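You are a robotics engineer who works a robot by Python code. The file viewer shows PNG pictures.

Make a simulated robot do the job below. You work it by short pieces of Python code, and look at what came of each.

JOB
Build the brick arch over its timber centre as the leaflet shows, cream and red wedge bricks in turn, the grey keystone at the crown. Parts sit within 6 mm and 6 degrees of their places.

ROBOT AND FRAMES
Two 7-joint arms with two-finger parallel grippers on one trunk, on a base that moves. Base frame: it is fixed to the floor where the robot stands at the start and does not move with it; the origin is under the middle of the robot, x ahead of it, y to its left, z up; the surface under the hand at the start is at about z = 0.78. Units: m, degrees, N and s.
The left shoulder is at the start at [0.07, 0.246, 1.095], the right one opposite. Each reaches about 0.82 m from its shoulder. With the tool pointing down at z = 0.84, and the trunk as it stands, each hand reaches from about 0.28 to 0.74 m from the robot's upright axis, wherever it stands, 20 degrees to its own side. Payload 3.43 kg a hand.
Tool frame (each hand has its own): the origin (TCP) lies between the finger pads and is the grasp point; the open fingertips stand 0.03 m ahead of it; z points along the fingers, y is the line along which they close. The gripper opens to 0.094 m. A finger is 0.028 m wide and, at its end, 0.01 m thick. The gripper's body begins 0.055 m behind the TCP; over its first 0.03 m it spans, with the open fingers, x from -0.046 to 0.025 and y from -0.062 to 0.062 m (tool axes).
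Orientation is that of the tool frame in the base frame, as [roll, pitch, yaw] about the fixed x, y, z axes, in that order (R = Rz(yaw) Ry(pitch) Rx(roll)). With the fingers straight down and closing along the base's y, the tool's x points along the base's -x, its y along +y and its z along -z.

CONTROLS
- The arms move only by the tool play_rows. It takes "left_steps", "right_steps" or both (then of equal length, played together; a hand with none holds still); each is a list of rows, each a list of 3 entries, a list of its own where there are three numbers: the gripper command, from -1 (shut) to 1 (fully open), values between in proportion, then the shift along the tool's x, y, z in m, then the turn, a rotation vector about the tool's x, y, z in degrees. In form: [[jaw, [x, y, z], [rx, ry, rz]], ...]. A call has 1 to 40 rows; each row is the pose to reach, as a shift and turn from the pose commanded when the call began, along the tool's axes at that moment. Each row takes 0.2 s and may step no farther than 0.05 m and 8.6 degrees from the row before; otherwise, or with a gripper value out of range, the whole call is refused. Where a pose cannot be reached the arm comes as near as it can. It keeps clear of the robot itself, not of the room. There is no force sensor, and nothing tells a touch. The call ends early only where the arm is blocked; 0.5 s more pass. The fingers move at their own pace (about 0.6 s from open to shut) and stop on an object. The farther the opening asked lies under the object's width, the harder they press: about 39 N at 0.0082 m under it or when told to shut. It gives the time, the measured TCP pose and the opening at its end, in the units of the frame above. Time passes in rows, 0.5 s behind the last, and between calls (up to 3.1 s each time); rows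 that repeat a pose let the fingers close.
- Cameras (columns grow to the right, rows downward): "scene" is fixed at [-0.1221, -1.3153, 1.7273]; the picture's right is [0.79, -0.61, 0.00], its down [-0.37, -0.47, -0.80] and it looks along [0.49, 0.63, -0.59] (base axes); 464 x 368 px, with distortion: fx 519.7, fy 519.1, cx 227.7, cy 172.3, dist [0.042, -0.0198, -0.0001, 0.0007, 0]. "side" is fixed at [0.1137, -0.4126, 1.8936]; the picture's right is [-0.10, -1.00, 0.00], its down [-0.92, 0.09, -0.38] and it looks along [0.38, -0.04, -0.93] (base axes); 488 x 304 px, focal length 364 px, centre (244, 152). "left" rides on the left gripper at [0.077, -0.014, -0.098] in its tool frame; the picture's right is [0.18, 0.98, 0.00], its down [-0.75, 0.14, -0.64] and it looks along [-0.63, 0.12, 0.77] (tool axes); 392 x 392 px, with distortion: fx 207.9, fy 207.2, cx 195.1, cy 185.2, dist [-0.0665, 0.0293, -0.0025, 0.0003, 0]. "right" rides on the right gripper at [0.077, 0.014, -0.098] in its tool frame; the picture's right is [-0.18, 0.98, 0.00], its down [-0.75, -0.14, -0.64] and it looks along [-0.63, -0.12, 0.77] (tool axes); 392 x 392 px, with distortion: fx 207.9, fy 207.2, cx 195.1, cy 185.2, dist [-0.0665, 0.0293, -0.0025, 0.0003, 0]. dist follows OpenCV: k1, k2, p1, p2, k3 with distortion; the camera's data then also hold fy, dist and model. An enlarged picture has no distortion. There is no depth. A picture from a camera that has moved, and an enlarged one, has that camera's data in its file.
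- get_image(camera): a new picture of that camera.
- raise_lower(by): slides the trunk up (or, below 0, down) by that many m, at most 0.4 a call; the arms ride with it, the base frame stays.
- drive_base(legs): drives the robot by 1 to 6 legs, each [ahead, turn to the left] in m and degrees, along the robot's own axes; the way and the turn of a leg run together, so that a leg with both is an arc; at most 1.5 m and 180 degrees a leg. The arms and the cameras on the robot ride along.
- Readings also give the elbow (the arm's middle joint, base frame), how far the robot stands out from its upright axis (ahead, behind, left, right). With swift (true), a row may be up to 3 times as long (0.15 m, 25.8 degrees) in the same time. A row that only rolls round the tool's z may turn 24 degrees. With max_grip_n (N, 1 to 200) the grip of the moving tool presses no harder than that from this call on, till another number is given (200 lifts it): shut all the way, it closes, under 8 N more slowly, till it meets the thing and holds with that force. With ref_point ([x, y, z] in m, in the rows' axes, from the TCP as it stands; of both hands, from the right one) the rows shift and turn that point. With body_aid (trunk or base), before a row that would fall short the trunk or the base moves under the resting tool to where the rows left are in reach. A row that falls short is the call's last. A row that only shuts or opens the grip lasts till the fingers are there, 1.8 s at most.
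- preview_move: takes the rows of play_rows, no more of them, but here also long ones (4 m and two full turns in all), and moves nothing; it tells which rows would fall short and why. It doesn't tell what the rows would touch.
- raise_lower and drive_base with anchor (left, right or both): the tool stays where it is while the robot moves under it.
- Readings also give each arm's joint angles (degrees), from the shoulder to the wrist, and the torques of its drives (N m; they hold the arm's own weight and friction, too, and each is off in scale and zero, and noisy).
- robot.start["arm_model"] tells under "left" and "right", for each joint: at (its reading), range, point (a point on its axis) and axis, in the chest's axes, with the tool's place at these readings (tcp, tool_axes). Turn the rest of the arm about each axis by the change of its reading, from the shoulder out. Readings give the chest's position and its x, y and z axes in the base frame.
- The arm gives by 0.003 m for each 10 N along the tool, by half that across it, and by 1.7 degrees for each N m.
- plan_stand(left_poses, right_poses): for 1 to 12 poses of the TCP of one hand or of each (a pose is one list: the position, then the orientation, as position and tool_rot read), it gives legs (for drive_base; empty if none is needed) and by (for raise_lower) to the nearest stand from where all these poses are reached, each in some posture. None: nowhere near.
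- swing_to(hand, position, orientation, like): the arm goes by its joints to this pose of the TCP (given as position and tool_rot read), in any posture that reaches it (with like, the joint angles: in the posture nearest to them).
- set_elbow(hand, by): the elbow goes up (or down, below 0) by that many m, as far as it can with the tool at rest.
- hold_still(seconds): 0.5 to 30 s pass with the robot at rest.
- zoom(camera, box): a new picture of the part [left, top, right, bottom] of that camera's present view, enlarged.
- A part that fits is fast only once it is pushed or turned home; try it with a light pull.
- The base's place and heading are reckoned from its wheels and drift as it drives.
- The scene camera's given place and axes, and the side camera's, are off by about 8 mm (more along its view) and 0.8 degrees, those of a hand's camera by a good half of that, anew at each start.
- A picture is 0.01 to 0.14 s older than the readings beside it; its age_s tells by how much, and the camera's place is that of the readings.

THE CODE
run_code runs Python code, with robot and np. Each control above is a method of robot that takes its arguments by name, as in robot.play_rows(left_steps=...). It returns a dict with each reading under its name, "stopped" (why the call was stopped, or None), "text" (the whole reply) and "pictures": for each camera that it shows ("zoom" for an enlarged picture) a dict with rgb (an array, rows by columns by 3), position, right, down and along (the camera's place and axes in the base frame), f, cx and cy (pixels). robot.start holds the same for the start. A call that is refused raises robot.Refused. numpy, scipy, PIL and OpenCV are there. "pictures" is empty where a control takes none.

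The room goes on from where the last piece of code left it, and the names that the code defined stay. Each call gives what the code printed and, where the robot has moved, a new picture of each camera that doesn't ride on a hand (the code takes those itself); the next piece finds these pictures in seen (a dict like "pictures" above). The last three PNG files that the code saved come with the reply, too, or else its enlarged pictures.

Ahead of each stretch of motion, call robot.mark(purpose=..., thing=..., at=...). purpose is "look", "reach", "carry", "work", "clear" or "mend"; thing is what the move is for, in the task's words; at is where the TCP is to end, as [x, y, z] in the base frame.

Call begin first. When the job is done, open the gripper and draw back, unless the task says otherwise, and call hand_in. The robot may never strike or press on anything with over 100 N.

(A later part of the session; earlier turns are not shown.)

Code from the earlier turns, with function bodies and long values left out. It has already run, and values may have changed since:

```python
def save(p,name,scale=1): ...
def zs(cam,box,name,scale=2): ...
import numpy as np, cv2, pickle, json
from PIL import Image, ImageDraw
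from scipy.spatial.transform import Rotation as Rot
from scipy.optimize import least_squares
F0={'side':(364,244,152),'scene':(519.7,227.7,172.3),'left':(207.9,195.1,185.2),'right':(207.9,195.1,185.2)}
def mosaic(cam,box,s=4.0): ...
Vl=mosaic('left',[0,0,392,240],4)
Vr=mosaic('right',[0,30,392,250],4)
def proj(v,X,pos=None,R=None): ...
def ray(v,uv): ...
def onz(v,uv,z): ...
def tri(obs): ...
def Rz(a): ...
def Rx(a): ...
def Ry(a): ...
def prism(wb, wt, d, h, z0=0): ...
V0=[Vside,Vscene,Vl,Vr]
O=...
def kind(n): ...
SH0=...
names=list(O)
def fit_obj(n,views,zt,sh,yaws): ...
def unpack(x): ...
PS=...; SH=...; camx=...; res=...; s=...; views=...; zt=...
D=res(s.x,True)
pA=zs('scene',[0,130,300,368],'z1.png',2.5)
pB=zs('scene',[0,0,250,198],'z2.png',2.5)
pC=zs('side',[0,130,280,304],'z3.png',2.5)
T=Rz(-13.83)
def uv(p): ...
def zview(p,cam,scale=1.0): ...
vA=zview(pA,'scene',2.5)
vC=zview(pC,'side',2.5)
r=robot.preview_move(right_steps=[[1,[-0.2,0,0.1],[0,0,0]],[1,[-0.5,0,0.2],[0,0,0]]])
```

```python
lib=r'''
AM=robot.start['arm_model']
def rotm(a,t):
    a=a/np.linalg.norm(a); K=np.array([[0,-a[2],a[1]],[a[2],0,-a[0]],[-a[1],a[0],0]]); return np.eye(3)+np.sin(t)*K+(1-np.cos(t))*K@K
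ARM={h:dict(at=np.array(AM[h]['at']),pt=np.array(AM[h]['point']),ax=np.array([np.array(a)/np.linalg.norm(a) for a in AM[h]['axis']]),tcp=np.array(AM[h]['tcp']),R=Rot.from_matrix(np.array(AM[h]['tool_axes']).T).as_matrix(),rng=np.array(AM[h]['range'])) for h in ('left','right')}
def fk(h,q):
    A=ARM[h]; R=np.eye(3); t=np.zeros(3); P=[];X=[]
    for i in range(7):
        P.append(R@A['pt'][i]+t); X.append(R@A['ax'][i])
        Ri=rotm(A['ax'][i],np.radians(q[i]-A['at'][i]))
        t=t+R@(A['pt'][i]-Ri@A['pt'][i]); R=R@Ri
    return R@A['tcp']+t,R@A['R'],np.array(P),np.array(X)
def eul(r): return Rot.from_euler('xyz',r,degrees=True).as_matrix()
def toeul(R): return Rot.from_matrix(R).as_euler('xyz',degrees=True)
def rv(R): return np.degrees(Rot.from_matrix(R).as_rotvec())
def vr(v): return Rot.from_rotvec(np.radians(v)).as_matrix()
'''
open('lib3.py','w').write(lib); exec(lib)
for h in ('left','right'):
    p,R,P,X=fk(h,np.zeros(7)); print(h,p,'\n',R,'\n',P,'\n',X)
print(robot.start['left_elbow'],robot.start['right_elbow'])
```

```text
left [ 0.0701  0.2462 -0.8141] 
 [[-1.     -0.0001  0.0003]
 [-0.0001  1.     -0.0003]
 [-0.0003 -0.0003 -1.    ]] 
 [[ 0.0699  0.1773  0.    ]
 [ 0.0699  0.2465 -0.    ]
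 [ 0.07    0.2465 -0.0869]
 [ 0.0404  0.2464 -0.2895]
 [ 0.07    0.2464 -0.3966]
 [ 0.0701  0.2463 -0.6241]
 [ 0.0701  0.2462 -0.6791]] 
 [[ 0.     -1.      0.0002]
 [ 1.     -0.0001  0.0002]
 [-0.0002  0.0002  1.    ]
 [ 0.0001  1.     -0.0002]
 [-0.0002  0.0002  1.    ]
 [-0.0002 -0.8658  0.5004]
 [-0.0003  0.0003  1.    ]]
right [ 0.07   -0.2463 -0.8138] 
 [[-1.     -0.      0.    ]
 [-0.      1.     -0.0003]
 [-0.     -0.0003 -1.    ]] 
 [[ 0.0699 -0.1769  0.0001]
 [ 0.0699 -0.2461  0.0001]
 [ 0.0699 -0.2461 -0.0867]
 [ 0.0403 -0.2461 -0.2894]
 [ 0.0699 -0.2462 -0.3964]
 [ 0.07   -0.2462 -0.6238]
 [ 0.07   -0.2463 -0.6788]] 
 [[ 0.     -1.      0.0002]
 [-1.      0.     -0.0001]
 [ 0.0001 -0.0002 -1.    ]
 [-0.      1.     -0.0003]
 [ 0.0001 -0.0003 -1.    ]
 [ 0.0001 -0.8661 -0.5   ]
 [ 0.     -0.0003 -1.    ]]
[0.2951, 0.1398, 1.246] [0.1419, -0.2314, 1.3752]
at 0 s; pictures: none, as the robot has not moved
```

```python
lib=r'''
FACES=[(0,3,2,1),(4,5,6,7),(0,1,5,4),(1,2,6,5),(2,3,7,6),(3,0,4,7)]
def convex(V,faces=FACES):
    N=[];D=[];c=V.mean(0)
    for f in faces:
        n=np.cross(V[f[1]]-V[f[0]],V[f[2]]-V[f[1]]); n/=np.linalg.norm(n)
        if n@(V[f[0]]-c)<0: n=-n
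        N.append(n); D.append(n@V[f[0]])
    return np.array(N),np.array(D)
def edges_of(V,faces=FACES):
    N,D=convex(V,faces); E={}
    for i,f in enumerate(faces):
        for a,b in zip(f,list(f[1:])+[f[0]]): E.setdefault((min(a,b),max(a,b)),[]).append(i)
    return [(V[a],V[b],N[fs[0]],N[fs[1]],0) for (a,b),fs in E.items()],(N,D)
UP=np.array([0,0,1.])
def model(kind,s):
    # edges (a,b,n1,n2,type), convex solids (N,D), vertex sets
    if kind in('wedge','key'):
        V=prism(*s[:4]); e,c=edges_of(V); return e,[c],[V]
    if kind=='pier':
        V=prism(s[0],s[0],s[1],s[2]); e,c=edges_of(V); return e,[c],[V]
    if kind=='post':
        V=prism(s[0],s[0],s[0],s[1]); e,c=edges_of(V); V2=prism(.012,.012,.012,.014,s[1]); return e,[c,convex(V2)],[V,V2]
    if kind=='PL':  # L,W,H,socket y,socket w,socket depth, mark y, mark L, mark W
        V=prism(s[0],s[0],s[1],s[2]); e,c=edges_of(V); H=s[2]
        for sg in(1,-1):
            q=np.array([[-1,-1,0],[1,-1,0],[1,1,0],[-1,1,0]])*s[4]/2+[0,sg*s[3],H]
            for i in range(4):
                a,b=q[i],q[(i+1)%4]; n=np.array([0,sg*s[3],H])-(a+b)/2; n/=np.linalg.norm(n)
                e.append((a,b,UP,UP,0))
                e.append((a-UP*s[5],b-UP*s[5],n,n,2))
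            q=np.array([[-1,-1,0],[1,-1,0],[1,1,0],[-1,1,0]])*[s[8]/2,s[7]/2,0]+[0,sg*s[6],H+0.0003]
            for i in range(4): e.append((q[i],q[(i+1)%4],UP,UP,1))
        return e,[c],[V]
    if kind=='CB':  # R, thickness, strip height, strip half length
        a=np.radians(np.linspace(0,180,25)); yz=np.r_[[[s[3],0]],np.c_[s[0]*np.cos(a),s[2]+s[0]*np.sin(a)],[[-s[3],0]]]
        n=len(yz); V=np.r_[np.c_[np.full(n,-s[1]/2),yz],np.c_[np.full(n,s[1]/2),yz]]
        faces=[tuple(range(n)),tuple(range(n,2*n))]+[(i,(i+1)%n,(i+1)%n+n,i+n) for i in range(n)]
        e,c=edges_of(V,faces)
        e=[(a,b,n1,n2,(3 if n1@n2>0.9 else 0)) for a,b,n1,n2,t in e]
        return e,[c],[V]
def occluded(cam,X,solids,eps=0.0015):
    d=X-cam; L=np.linalg.norm(d,axis=1); occ=np.zeros(len(X),bool)
    for N,D in solids:
        den=d@N.T; num=(D-0.0004)-N@cam
        with np.errstate(divide='ignore',invalid='ignore'): t=num/den
        tin=np.where(den<0,t,-1e9).max(1); tout=np.where(den>0,t,1e9).min(1)
        occ|=(tin<tout)&(tin<1-eps/L)&(tout>0)
    return occ
def wsolid(c,p,R): N=c[0]@R.T; return N,c[1]+N@p
def boxsolid(lo,hi,p,R):
    N=np.r_[np.eye(3),-np.eye(3)]; return wsolid((N,np.r_[hi,-np.array(lo)]),p,R)
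def segsolid(a,b,r):
    z=b-a; L=np.linalg.norm(z); z=z/L; x=np.cross(z,[0.3,0.5,0.81]); x/=np.linalg.norm(x); y=np.cross(z,x)
    an=np.arange(8)*np.pi/4; N=np.r_[np.outer(np.cos(an),x)+np.outer(np.sin(an),y),[z],[-z]]
    return N,np.r_[N[:8]@a+r,z@b+r*.7,-z@a+r*.7]
def chest(st):
    return np.array(st['chest position']),Rot.from_matrix(np.array(st['chest axes']).T).as_matrix()
def robot_solids(st,own=None,W=None):
    S=[]; cp,cR=chest(st)
    for h in('left','right'):
        p=np.array(st[h+'_position']); R=eul(st[h+'_tool_rot']); w=st[h+'_width']/2
        for sg in(1,-1):
            y=sorted([sg*(w-.001),sg*(w+.0135)]); S.append(boxsolid([-.0155,y[0],0],[.0155,y[1],.032],p,R))
            y=sorted([sg*(w-.001),sg*(w+.021)]); S.append(boxsolid([-.0175,y[0],-.06],[.0175,y[1],.004],p,R))
        S.append(boxsolid([-.048,-.064,-.125],[.027,.064,-.053],p,R))
        if own!=h: S.append(boxsolid([0,-.035,-.14],[.105,.035,-.075],p,R))
        _,_,P,X=fk(h,st[h+'_joint angles']); P=P@cR.T+cp
        if own!=h: S+= [segsolid(p-R[:,2]*.13,P[5],.055),segsolid(P[5],P[5]+(X[5]@cR.T)*0.05*(1 if h=='left' else -1),.065)]
        if own!=h: S+= [segsolid(P[4],P[5],.065),segsolid(P[3],P[4],.08),segsolid(P[1],P[3],.08)]
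    if W is not None: S=[wsolid(c,W[0],W[1]) for c in S]
    return S
def prep(v):
    if 'img' not in v:
        im=np.asarray(v['rgb']).astype(np.float32); v['valid']=cv2.erode((im.sum(2)>0).astype(np.uint8),np.ones((9,9),np.uint8))
        v['img']=cv2.GaussianBlur(im,(0,0),0.8)
    return v
def samp(img,P):
    sh=P.shape[:-1]; P=P.reshape(-1,2).astype(np.float32)-0.5
    n=len(P); pad=(-n)%1000; P=np.r_[P,np.zeros((pad,2),np.float32)].reshape(-1,1000,2)
    o=cv2.remap(img,P[...,0].copy(),P[...,1].copy(),cv2.INTER_LINEAR,borderMode=cv2.BORDER_REPLICATE)
    return o.reshape(-1,3)[:n].reshape(*sh,3)
def measure(v,kind,s,p,R,solids,win=6,step=10,thr=2.5,types=(0,1,3)):
    # gives edge index, fraction along, measured pixel, normal
    prep(v); E,_,_=model(kind,s); out=[]; H,W=v['img'].shape[:2]; cam=v['pos']
    I=[];T=[];X=[];NN=[];TY=[]
    for i,(a,b,n1,n2,ty) in enumerate(E):
        if ty not in types: continue
        A=R@a+p; B=R@b+p; d=cam-(A+B)/2; d/=np.linalg.norm(d); f1=(R@n1)@d; f2=(R@n2)@d
        if max(f1,f2)<0.03: continue
        if ty==3 and min(f1,f2)>0: continue
        if ty==0 and 0<min(f1,f2)<0.08: continue
        if ((A-cam)@v['R'][:,2])<0.02 or ((B-cam)@v['R'][:,2])<0.02: continue
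        ua,ub=proj(v,A),proj(v,B); L=np.linalg.norm(ub-ua)
        if L<8: continue
        n=int(np.clip(L/step,1,40)); m=min(0.3,max(0.06,4/L)) ; t=np.linspace(m,1-m,n) if n>1 else np.array([.5])
        tg=(ub-ua)/L
        I+=[i]*n; T+=list(t); X+=list(A+np.outer(t,B-A)); NN+=[[-tg[1],tg[0]]]*n; TY+=[ty]*n
    if not I: return None
    I,T,X,NN,TY=map(np.array,(I,T,X,NN,TY)); U=proj(v,X)
    ok=(U[:,0]>win+3)&(U[:,0]<W-win-3)&(U[:,1]>win+3)&(U[:,1]<H-win-3)
    ok[ok]=v['valid'][U[ok,1].astype(int),U[ok,0].astype(int)]>0
    ok[ok]=~occluded(cam,X[ok]+np.where(TY[ok]==2,1,0)[:,None]*0,solids)
    if ok.sum()==0: return None
    I,T,U,NN,TY=I[ok],T[ok],U[ok],NN[ok],TY[ok]
    off=np.arange(-win-1,win+1.01,0.5); TG=np.c_[NN[:,1],-NN[:,0]]
    P=U[:,None,None,:]+off[None,:,None,None]*NN[:,None,None,:]+np.array([-3,-1.5,0,1.5,3])[None,None,:,None]*TG[:,None,None,:]
    pr=samp(v['img'],P).mean(2)
    g=np.linalg.norm(pr[:,4:]-pr[:,:-4],axis=2)/2; o=off[2:-2]
    bl=(pr[...,2]-pr[...,0])[:,2:-2]
    sc=g*np.exp(-0.5*(o/(win*0.9))**2); k=np.argmax(sc,1); ar=np.arange(len(k))
    for _ in range(2):
        kk=np.clip(k,1,len(o)-2); k=kk+np.argmax(np.c_[g[ar,kk-1],g[ar,kk],g[ar,kk+1]],1)-1
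    good=(k>0)&(k<len(o)-1); k=np.clip(k,1,len(o)-2)
    a,b,c=g[ar,k-1],g[ar,k],g[ar,k+1]; dd=o[k]+0.5*np.clip(0.5*(a-c)/np.minimum(a-2*b+c,-1e-6),-1,1); good&=b>thr
    m=TY==1
    if m.any():
        w=np.clip(bl[m]-(bl[m].max(1,keepdims=True)+bl[m].min(1,keepdims=True))/2,0,None)
        dd[m]=(w*o).sum(1)/np.maximum(w.sum(1),1e-6); good[m]=(np.ptp(bl[m],axis=1)>40)&(w[:,0]==0)&(w[:,-1]==0)
    if good.sum()==0: return None
    return I[good],T[good],(U+dd[:,None]*NN)[good],NN[good]
def epts(kind,s,I,T,E=None):
    if E is None:
        e=model(kind,s)[0]; E=(np.array([x[0] for x in e]),np.array([x[1] for x in e]))
    return E[0][I]+(E[1][I]-E[0][I])*T[:,None]
def earr(kind,s):
    e=model(kind,s)[0]; return (np.array([x[0] for x in e]),np.array([x[1] for x in e]))
def draw(v,objs,SHP,name=None,box=None,scale=1,extra=[],col=(0,255,0),hide=True):
    im=np.ascontiguousarray(np.asarray(v['rgb'])).copy()
    if box is not None: im=im[box[1]:box[3],box[0]:box[2]].copy()
    if scale!=1: im=cv2.resize(im,None,fx=scale,fy=scale,interpolation=cv2.INTER_CUBIC)
    o=np.array(box[:2]) if box is not None else np.zeros(2)
    sol=[wsolid(c,p,R) for n,(p,R) in objs.items() for c in model(kind(n),SHP[kind(n)])[1]]+list(extra)
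    for n,(p,R) in objs.items():
        for a,b,n1,n2,ty in model(kind(n),SHP[kind(n)])[0]:
            if ty in(2,3): continue
            A=R@a+p;B=R@b+p; d=v['pos']-A
            if max((R@n1)@d,(R@n2)@d)<0 or (A-v['pos'])@v['R'][:,2]<.02 or (B-v['pos'])@v['R'][:,2]<.02: continue
            L=np.linalg.norm(proj(v,A)-proj(v,B))*scale
            X=A+np.outer(np.linspace(0,1,int(np.clip(L/6,2,200))),B-A)
            if hide: X=X[~occluded(v['pos'],X,sol)]
            for u in (proj(v,X)-o)*scale:
                if 0<=u[0]<im.shape[1]-1 and 0<=u[1]<im.shape[0]-1: im[int(u[1]-.5):int(u[1]-.5)+2,int(u[0]-.5):int(u[0]-.5)+2]=col
    if name: Image.fromarray(im).save(name)
    return im
def kind(n):
    n=n.split('@')[0]
    if n in('PL','CB'): return n
    return {'P':'pier','R':'wedge','C':'wedge','K':'key','A':'post','B':'post'}[n[0]]
'''
open('lib4.py','w').write(lib); exec(lib)
SHP={'wedge':np.array([.0374,.0617,.0551,.0985]),'key':np.array([.0375,.0687,.0553,.1281]),'pier':np.array([.099,.055,.0629]),'post':np.array([.039,.1186]),
 'PL':np.array([.5728,.1103,.0282,.13,.044,.018,.207,.103,.06]),'CB':np.array([.157,.044,.024,.157])}
PS['CB']=np.array([0.345,-0.70,-13.4])
ZT=zt
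print([uv(onz(views[0],q,ZT+.028)).round(4) for q in [(397,476),(459,483),(443,540),(381,532),(776,523),(838,531),(828,590),(764,581),(232,440),(385,459),(359,542),(203,523),(857,519),(1018,539),(1004,626),(841,606)]])
print([onz(views[a],(u,v),ZT) for a,t,u,v in O['CB'] if t=='b'])
```

```text
[array([0.6427, 0.1429, 0.8074]), array([0.6433, 0.101 , 0.8074]), array([0.6024, 0.1006, 0.8074]), array([0.6024, 0.1422, 0.8074]), array([ 0.6436, -0.1113,  0.8074]), array([ 0.6435, -0.1523,  0.8074]), array([ 0.6023, -0.1536,  0.8074]), array([ 0.6028, -0.1117,  0.8074]), array([0.6533, 0.2591, 0.8074]), array([0.6536, 0.1542, 0.8074]), array([0.5936, 0.1544, 0.8074]), array([0.5927, 0.2592, 0.8074]), array([ 0.6535, -0.163 ,  0.8074]), array([ 0.6538, -0.2688,  0.8074]), array([ 0.5934, -0.269 ,  0.8074]), array([ 0.5926, -0.1639,  0.8074])]
[array([ 0.3582, -0.5326,  0.7794]), array([ 0.2825, -0.8424,  0.7794]), array([ 0.283 , -0.8395,  0.7794]), array([ 0.3247, -0.8509,  0.7794]), array([ 0.3576, -0.5336,  0.7794]), array([ 0.358 , -0.532 ,  0.7794])]
at 0 s; pictures: none, as the robot has not moved
```

```python
lib=r'''
def T6(x,c=np.zeros(3)):
    R=vr(x[3:6]); return x[:3]+c-R@c,R
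def vpose(v,P):
    if v['cam'] in('side','scene'):
        x=P['cam_'+v['cam']]; return v['pos0']+x[:3],vr(x[3:6])@v['R0']
    tp,tR=toolw(v,P)
    x=P['cam_'+v['cam']]; c=v['cpos']+x[:3]; cR=vr(x[3:6])@v['cR']
    return tp+tR@c,tR@cR
def toolw(v,P,hand=None):
    h=hand or v['cam']; st=v['st']; tp=np.array(st[h+'_position']); tR=eul(st[h+'_tool_rot'])
    k='n%d%s'%(st['id'],h)
    if k in P: tp=tp+P[k][:3]; tR=vr(P[k][3:6])@tR
    wp,wR=T6(P['W%d'%st['stand']],WC); return wp+wR@tp,wR@tR
WC=np.array([0.6,-0.15,0.9])
def vdeps(v):
    if v['cam'] in('side','scene'): return ['cam_'+v['cam']]
    return ['cam_'+v['cam'],'W%d'%v['st']['stand'],'n%d%s'%(v['st']['id'],v['cam'])]
def upd(v,P=None):
    v['pos'],v['R']=vpose(v,P or PAR); return v
def opose(n,P):
    x=P['o_'+n]
    if len(x)==3: return np.array([x[0],x[1],P['zt'][0]]),Rz(x[2])
    return x[:3].copy(),vr(x[3:6])@ORI[n]
def odeps(n): return ['o_'+n,'s_'+kind(n)]+(['zt'] if len(PAR['o_'+n])==3 else [])
def gres(g,P,E=None):
    v=g['v']; n=g['n']; pos,R=vpose(v,P); p,oR=opose(n,P)
    if E is None: E=earr(kind(n),P['s_'+kind(n)])
    X=epts(None,None,g['I'],g['T'],E)@oR.T+p
    return ((proj(v,X,pos,R)-g['U'])*g['N']).sum(1)
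def eps_of(k,n):
    e=np.full(n,1e-5)
    if k[0]!='s' and k!='zt':
        if n==6: e[3:]=1e-3
        if n==3: e[2]=1e-3
    return e
def solve(G,free=None,iters=3,c=0.8,verbose=True):
    keys=[k for k in PAR if (free is None or k in free)]
    ix={};N=0
    for k in keys: ix[k]=slice(N,N+len(PAR[k])); N+=len(PAR[k])
    for it in range(iters):
        A=np.zeros((N,N)); b=np.zeros(N); allr=[]; EC={}
        def getE(kd,j=None):
            if (kd,j) not in EC:
                s=PAR['s_'+kd].copy()
                if j is not None: s[j]+=1e-5
                EC[kd,j]=earr(kd,s)
            return EC[kd,j]
        for g in G:
            kd=kind(g['n']); r=gres(g,PAR,getE(kd)); allr.append(r); J=[];cols=[]
            for k in vdeps(g['v'])+odeps(g['n']):
                if k not in ix: continue
                x0=PAR[k]; e=eps_of(k,len(x0))
                for j in range(len(x0)):
                    x=x0.copy(); x[j]+=e[j]; PAR[k]=x
                    J.append((gres(g,PAR,getE(kd,j if k[:2]=='s_' else None))-r)/e[j]); cols.append(ix[k].start+j)
                PAR[k]=x0
            if not cols: continue
            J=np.array(J).T; sg=g['v'].get('sig',1.0); w=1/(1+(r/(c*sg))**2)/sg**2*g.get('w',1)
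            w=w/np.maximum(1,np.bincount(g['I'])[g['I']]/3.)
            A[np.ix_(cols,cols)]+=J.T@(J*w[:,None]); b[cols]+=J.T@(w*r)
        for k in keys:
            if k in PRI:
                m,s=PRI[k]; i=np.arange(N)[ix[k]]; A[i,i]+=1/s**2; b[i]+=(PAR[k]-m)/s**2
            else:
                i=np.arange(N)[ix[k]]; A[i,i]+=1/(eps_of(k,len(i))*3000)**2
        d=-np.linalg.solve(A,b)
        for k in keys: PAR[k]=PAR[k]+d[ix[k]]
    C=np.sqrt(np.diag(np.linalg.inv(A))); allr=np.concatenate(allr)
    if verbose: print('n',len(allr),'med',np.median(abs(allr)).round(3),'inl',(abs(allr)<1.5).mean().round(3))
    return {k:C[ix[k]] for k in keys}
def shp(): return {k[2:]:v for k,v in PAR.items() if k[:2]=='s_'}
def vsolids(v):
    st=v['st']; S=robot_solids(st,v['cam'],T6(PAR['W%d'%st['stand']],WC))
    for n in v['objs']:
        p,R=opose(n,PAR); S+=[wsolid(c,p,R) for c in model(kind(n),PAR['s_'+kind(n)])[1]]
    return S+STATIC
def groups(v,win=5,only=None,step=10):
    upd(v); S=vsolids(v); G=[]
    for n in (only or v['objs']):
        p,R=opose(n,PAR); m=measure(v,kind(n),PAR['s_'+kind(n)],p,R,S,win=win,step=step)
        if m is not None: G.append(dict(v=v,n=n,I=m[0],T=m[1],U=m[2],N=m[3]))
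    return G
def show(v,name,box=None,scale=1,only=None):
    upd(v); return draw(v,{n:opose(n,PAR) for n in (only or v['objs'])},shp(),name,box,scale,extra=vsolids(v))
def mkstate(r,stand):
    global NID
    st={k:v for k,v in r.items() if k not in('pictures','text','arm_model')}; st['stand']=stand; st['id']=NID; NID+=1; return st
def mkview(m,st,objs):
    v=dict(m); v['pos0']=m['pos'].copy(); v['R0']=m['R'].copy(); v['st']=st; v['objs']=list(objs)
    if v['cam'] in('left','right'):
        h=v['cam']; v['cpos'],v['cR']=CAMT[h]; k='n%d%s'%(st['id'],h)
        if k not in PAR: PAR[k]=np.zeros(6); PRI[k]=(np.zeros(6),np.r_[[.0004]*3,[.06]*3])
    return upd(v)
'''
open('lib5.py','w').write(lib); exec(lib)
NID=0; st0=mkstate(robot.start,0)
CAMT={}
for h,m in(('left',Vl),('right',Vr)):
    tp=np.array(st0[h+'_position']); tR=eul(st0[h+'_tool_rot']); CAMT[h]=(tR.T@(m['pos']-tp),tR.T@m['R']); print(CAMT[h])
for c in('left','right'): print(robot.start['pictures'].keys())
```

```text
(array([ 0.0756, -0.0157, -0.097 ]), array([[ 0.1843, -0.7529, -0.6318],
       [ 0.9829,  0.1416,  0.118 ],
       [ 0.0007, -0.6427,  0.7661]]))
(array([ 0.0777,  0.0147, -0.0983]), array([[-0.1848, -0.7539, -0.6305],
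       [ 0.9828, -0.1421, -0.1181],
       [-0.0006, -0.6414,  0.7672]]))
dict_keys(['scene', 'right', 'left', 'side'])
dict_keys(['scene', 'right', 'left', 'side'])
at 0 s; pictures: none, as the robot has not moved
```

```python
for c in('left','right'):
    p=robot.start['pictures'][c]; print({k:v for k,v in p.items() if k in('position','right','along')})
print(Vl['pos'],Vr['pos'])
CAMT['left']=(np.array([.077,-.014,-.098]),CAMT['left'][1]); CAMT['right']=(np.array([.077,.014,-.098]),CAMT['right'][1])
PAR={};PRI={};ORI={};STATIC=[]
for c,sp,sr in(('side',.007,.6),('scene',.007,.6),('left',.0035,.35),('right',.0035,.35)):
    PAR['cam_'+c]=np.zeros(6); PRI['cam_'+c]=(np.zeros(6),np.r_[[sp]*3,[sr]*3])
PAR['cam_side']=camx[:6].copy(); PAR['cam_scene']=camx[6:12].copy()
for i,h in((2,'left'),(3,'right')):
    tR=eul(st0[h+'_tool_rot']); tp=np.array(st0[h+'_position'])
    PAR['cam_'+h]=np.r_[tR.T@(views[i]['pos']-tp)-CAMT[h][0],rv(tR.T@views[i]['R']@CAMT[h][1].T)]
PAR['W0']=np.zeros(6); PRI['W0']=(np.zeros(6),np.full(6,1e-6))
PAR['zt']=np.array([ZT]); PRI['zt']=(np.array([.78]),np.array([.004]))
SHP['PL']=np.array([.5728,.1103,.0282,.127,.0415,.018,.2113,.105,.06]); SHP['CB']=np.array([.158,.043,.022,.158])
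for k,s in SHP.items(): PAR['s_'+k]=s.copy(); PRI['s_'+k]=(s.copy(),np.full(len(s),.005))
c=(np.array([0.358,-0.5327])+np.array([0.3247,-0.8509]))/2
PS['CB']=np.array([c[0],c[1],-13.7])
for n in names: PAR['o_'+n]=np.array(PS[n],float)
VIEWS=[mkview(m,st0,names) for m in V0]
for k in list(PRI):
    if k[0]=='n': PRI[k]=(np.zeros(6),np.r_[[.0007]*3,[.08]*3])
for win in (8,5,4):
    G=sum([groups(v,win) for v in VIEWS],[]); sd=solve(G,c=1.5 if win>5 else .8)
for k in PAR: print(k,PAR[k],sd[k])
show(VIEWS[0],'a1.png',(0,60,1300,860)); show(VIEWS[1],'a2.png'); show(VIEWS[3],'a3.png');
```

```text
{'position': array([ 0.4907, -0.0579,  1.2324]), 'right': array([-0.1843,  0.9829, -0.0007]), 'along': array([ 0.6318,  0.118 , -0.7662])}
{'position': array([ 0.2614, -0.4637,  1.174 ]), 'right': array([ 0.1848,  0.9828, -0.0011]), 'along': array([ 0.6304, -0.1194, -0.767 ])}
[ 0.4907 -0.0579  1.2324] [ 0.2614 -0.4637  1.174 ]
n 3945 med 0.377 inl 0.914
n 3923 med 0.238 inl 0.956
n 4002 med 0.226 inl 0.971
cam_side [-0.0011  0.0012 -0.0015  0.4457  0.0037 -0.139 ] [0.0024 0.0024 0.0033 0.0487 0.0456 0.1697]
cam_scene [-0.0003  0.0048 -0.0019  0.063  -0.4692  0.4376] [0.0039 0.0043 0.0029 0.0264 0.0347 0.1695]
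cam_left [-0.0006  0.0023  0.0016  0.0617 -0.0017 -0.0543] [0.0024 0.0025 0.002  0.0895 0.0966 0.1804]
cam_right [ 0.0002 -0.0038 -0.0028 -0.5299 -0.2372  0.1087] [0.0022 0.0022 0.002  0.0915 0.0928 0.1801]
W0 [ 0. -0.  0.  0. -0.  0.] [0. 0. 0. 0. 0. 0.]
zt [0.7795] [0.0025]
s_wedge [0.0376 0.0625 0.0557 0.0995] [0.0001 0.0001 0.0001 0.0002]
s_key [0.0376 0.0694 0.0556 0.1294] [0.0002 0.0003 0.0003 0.0003]
s_pier [0.0999 0.0556 0.0641] [0.0002 0.0001 0.0001]
s_post [0.0396 0.1196] [0.0001 0.0003]
s_PL [0.5728 0.1106 0.0299 0.1267 0.0417 0.018  0.211  0.1047 0.0606] [0.0011 0.0002 0.0001 0.0002 0.0001 0.005  0.0004 0.0002 0.0002]
s_CB [0.1587 0.0438 0.0298 0.1587] [0.0003 0.0001 0.0003 0.0003]
o_P1 [  0.8634  -0.05   153.357 ] [0.0031 0.0029 0.2453]
o_P2 [ 0.7889 -0.1701 88.9492] [0.0028 0.0027 0.2406]
o_P3 [  0.7755  -0.5377 135.938 ] [0.0028 0.0026 0.3406]
o_P4 [  0.4927  -0.5872 127.4102] [0.0023 0.0023 0.2501]
o_R1 [  0.7755   0.0151 148.6359] [0.003  0.0029 0.3645]
o_R2 [ 0.7404 -0.0661 82.0502] [0.0028 0.0027 0.3106]
o_R3 [  0.8042  -0.2834 113.167 ] [0.0028 0.0026 0.3783]
o_R4 [ 0.7976 -0.4034 81.3566] [0.0028 0.0025 0.3188]
o_R5 [  0.4239  -0.3844 183.9393] [0.0022 0.0022 0.3807]
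o_R6 [  0.4305  -0.7707 172.0159] [0.0025 0.0026 0.3037]
o_C1 [  0.5345   0.112  182.0494] [0.0027 0.0029 0.3479]
o_C2 [ 0.5122  0.0297 85.3791] [0.0026 0.0027 0.3046]
o_C3 [ 0.4746 -0.09   11.8358] [0.0024 0.0024 0.3777]
o_C4 [  0.6874  -0.3681 136.7214] [0.0025 0.0024 0.3153]
o_C5 [  0.6414  -0.487  177.0132] [0.0025 0.0024 0.4454]
o_C6 [  0.5086  -0.8031 160.5651] [0.0026 0.0027 0.3045]
o_K [ 0.4607 -0.1933 38.2262] [0.0023 0.0023 0.3649]
o_A [ 0.5539 -0.4827 74.8467] [0.0023 0.0023 0.4064]
o_B [  0.5344  -0.7203 116.3264] [0.0025 0.0026 0.403 ]
o_PL [  0.6037  -0.1527 -13.7816] [0.0025 0.0024 0.1708]
o_CB [  0.3424  -0.6896 -13.795 ] [0.0023 0.0024 0.1723]
n0left [ 0.      0.0001 -0.0001 -0.005  -0.0007  0.0013] [0.0007 0.0007 0.0007 0.078  0.078  0.0784]
n0right [-0.     -0.0002  0.0001  0.0314 -0.0106 -0.003 ] [0.0007 0.0007 0.0007 0.078  0.078  0.0784]
at 0 s; pictures: a1.png, a2.png, a3.png
```

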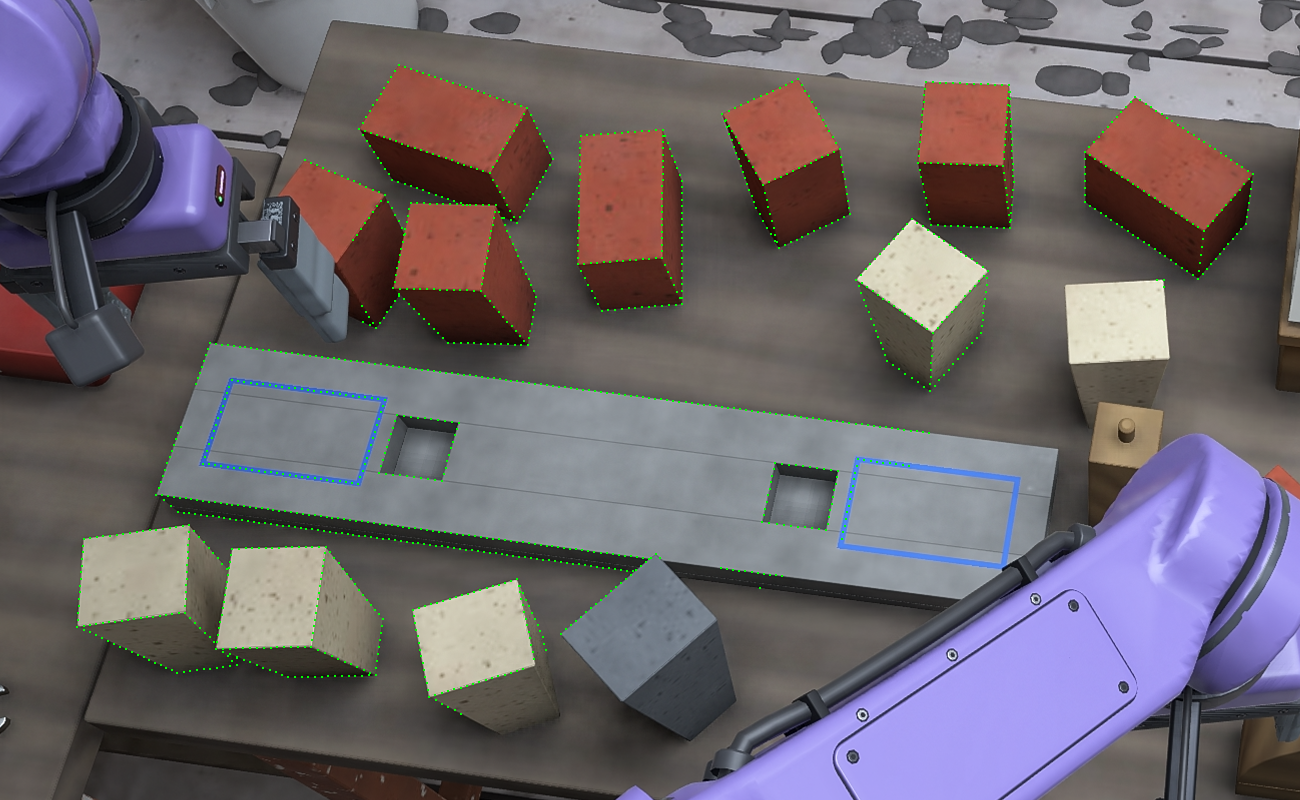

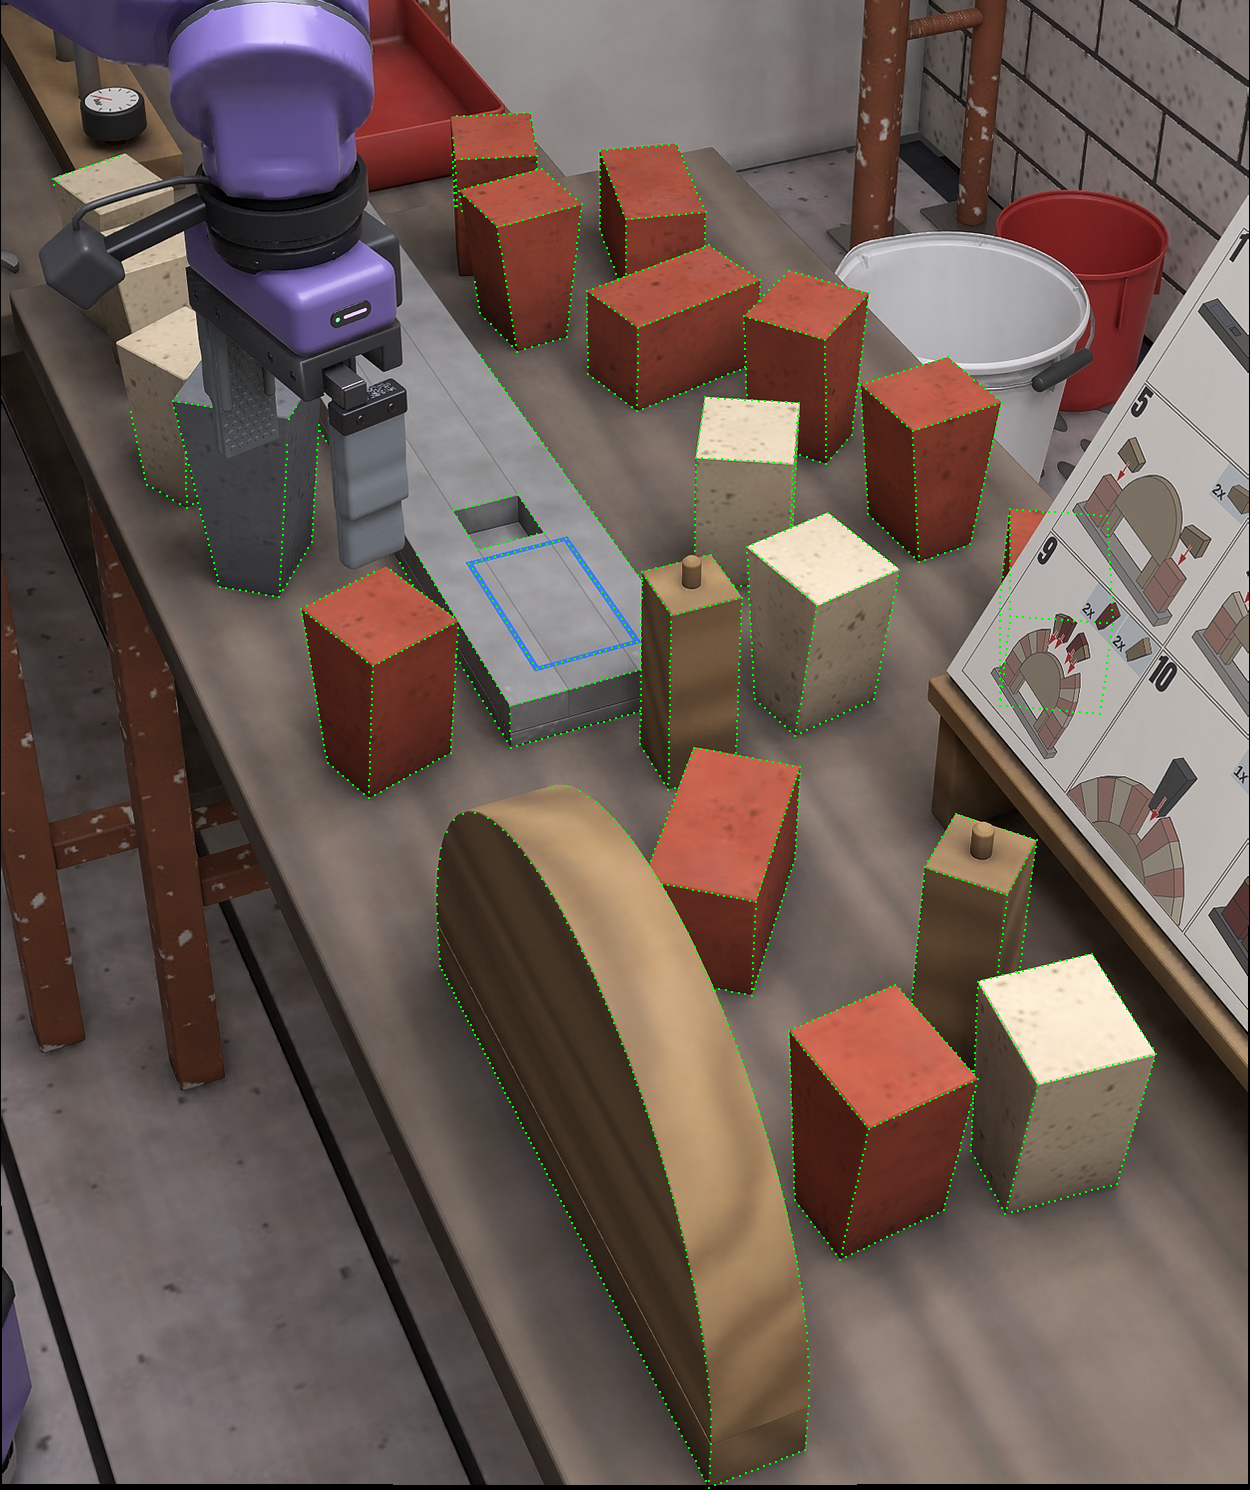

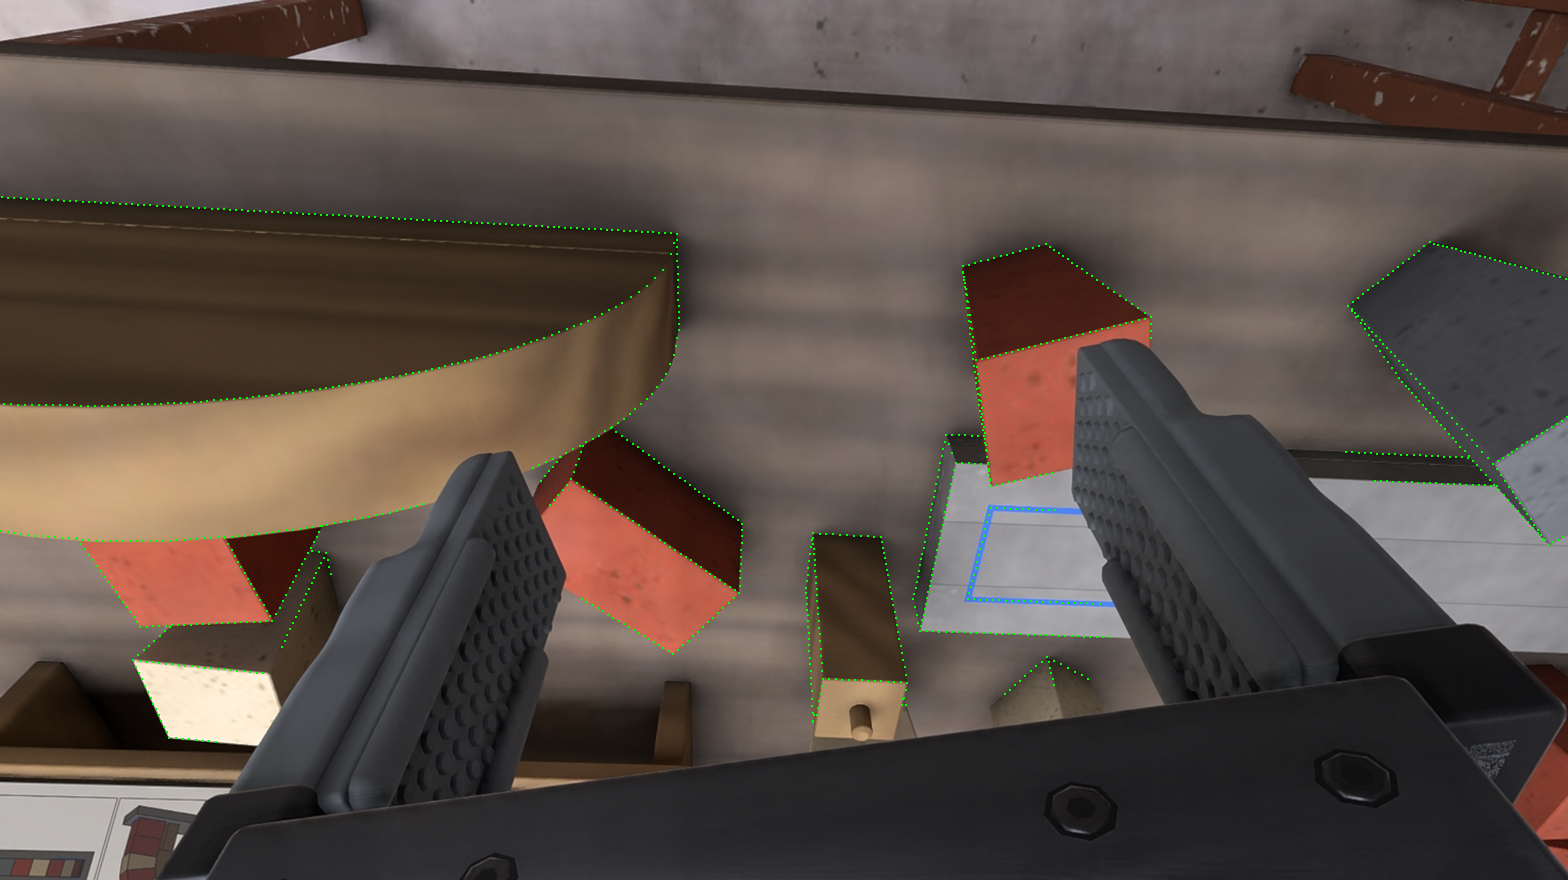

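```python
pickle.dump((PAR,PRI),open('par0.pkl','wb'))
S0,C0=VIEWS[0],VIEWS[1]
ZT=PAR['zt'][0]; PLp,PLR=opose('PL',PAR)
def topl(p): return (np.asarray(p)-PLp)@PLR
def fromfull(cam,uv_):
    f0,cx,cy=F0[cam]; v=S0 if cam=='side' else C0
    return ((uv_[0]-cx)/f0*v['f']+v['cx'],(uv_[1]-cy)/f0*v['f']+v['cy'])
# leaflet corners
print('leaf TL',topl(tri([(S0,fromfull('side',(302.5,18))),(C0,fromfull('scene',(354,103)))])))
print('leaf BL',topl(tri([(S0,(1291,380)),(C0,(947,668))])))
print('shelf FL top',topl(tri([(S0,(1280,390)),(C0,(929,683))])))
print('leaf BR',topl(tri([(S0,(1977,461)),(C0,fromfull('scene',(398,332)))])))
print('pinA',tri([(S0,(1126.5,485)),(C0,(692,562)),(VIEWS[3],(862,734))])-opose('A',PAR)[0])
print('pinB',tri([(S0,(1530,478)),(C0,(984,829))])-opose('B',PAR)[0])
print('socket floor',topl(tri([(S0,(406,488.5)),(VIEWS[2],(787,459))])))
for z in (0.005,0.008,0.01,0.012): print(z,proj(VIEWS[2],PLp+PLR@[.02085,-.1267-.02085,z]),proj(VIEWS[2],PLp+PLR@[-.02085,-.1267-.02085,z]),proj(C0,PLp+PLR@[.02085,-.1267+.02085,z]))
Image.fromarray(Vl['rgb'][60:280,130:350]).resize((880,880),Image.BICUBIC).save('a3.png')
lib=r'''
def grid(xs,ys,zs): return np.array([[x,y,z] for x in xs for y in ys for z in zs])
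def hand_spheres(h,w):
    sg=-1 if h=='left' else 1; S=[]
    for s in(1,-1):
        for p in grid([-.009,0,.009],[s*(w/2+.005)],[.025,.015,.005]): S.append([*p,.0055])
        for p in grid([-.008,.008],[s*(w/2+.009)],[-.007,-.02,-.033,-.046]): S.append([*p,.0095])
        for p in grid([-.008,.008],[s*(w/2+.009)],[-.06]): S.append([*p,.010])
    nf=len(S)
    for p in grid([-.036,-.01,.015],[-.052,-.026,0,.026,.052],[-.065,-.08]): S.append([*p,.0105])
    for p in grid([-.026,.005],[-.042,0,.042],[-.1]): S.append([*p,.022])
    S+=[[0,0,-.125,.042],[0,0,-.15,.042],[.089,sg*.016,-.112,.024],[.055,sg*.01,-.125,.014]]
    return np.array(S),nf
def arm_spheres(h,q,P=None,X=None):
    if P is None: _,_,P,X=fk(h,q)
    s=1 if h=='left' else -1
    a3=-s*X[2]; a5=-s*X[4]; W=P[5]; a6=s*X[5]; S=[]
    for t in(0,.08,.16,.24): S.append([*(P[1]+a3*t),.058])
    S.append([*(P[3]),.078])
    S.append([*(P[4]-a5*.04),.058]); S.append([*(P[4]+a5*.01),.052])
    for t in(.05,.09,.13): S.append([*(P[4]+a5*t+a6*t*.1),.048])
    S.append([*(P[4]+a5*.165+a6*.025),.048])
    S.append([*(W+a6*.035),.058]); S.append([*W,.052])
    return np.array(S)
'''
open('lib6.py','w').write(lib); exec(lib)
def overlay_arm(v,st,name):
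    im=np.ascontiguousarray(v['rgb']).copy(); cp,cR=chest(st)
    for h in('left','right'):
        A=arm_spheres(h,st[h+'_joint angles']); A[:,:3]=A[:,:3]@cR.T+cp
        Hs,_=hand_spheres(h,st[h+'_width']); Hs[:,:3]=Hs[:,:3]@eul(st[h+'_tool_rot']).T+st[h+'_position']
        for s in np.r_[A,Hs]:
            u=proj(v,s[:3]); r=v['f']*s[3]/((s[:3]-v['pos'])@v['R'][:,2]); cv2.circle(im,(int(u[0]),int(u[1])),int(r),(0,255,0),1)
    Image.fromarray(im).save(name)
def bigview(p,cam,s):
    v=dict(rgb=cv2.resize(np.asarray(p['rgb']),None,fx=s,fy=s,interpolation=cv2.INTER_CUBIC),f=p['f']*s,cx=p['cx']*s,cy=p['cy']*s); w=S0 if cam=='side' else C0; v['pos']=w['pos']; v['R']=w['R']; return v
overlay_arm(bigview(pB,'scene',2.5),st0,'a1.png'); overlay_arm(bigview(robot.start['pictures']['side'],'side',2.5),st0,'a2.png')
```

```text
leaf TL [ 0.2882 -0.4197  0.3549]
leaf BL [ 0.1324 -0.4236  0.0991]
shelf FL top [ 0.1282 -0.4177  0.0876]
leaf BR [ 0.138  -0.8483  0.0922]
pinA [0.0003 0.0001 0.1344]
pinB [-0.      0.0004  0.1344]
socket floor [0.0137 0.1397 0.0286]
0.005 [204.4561 191.8577] [205.2954  84.9993] [518.6884 528.1222]
0.008 [200.9028 192.7725] [201.4992  85.275 ] [518.5829 524.1553]
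0.01 [198.5095 193.3887] [198.9405  85.4608] [518.5124 521.5057]
0.012 [196.0964 194.0099] [196.3591  85.6483] [518.4417 518.8522]
at 0 s; pictures: a3.png, a1.png, a2.png
```

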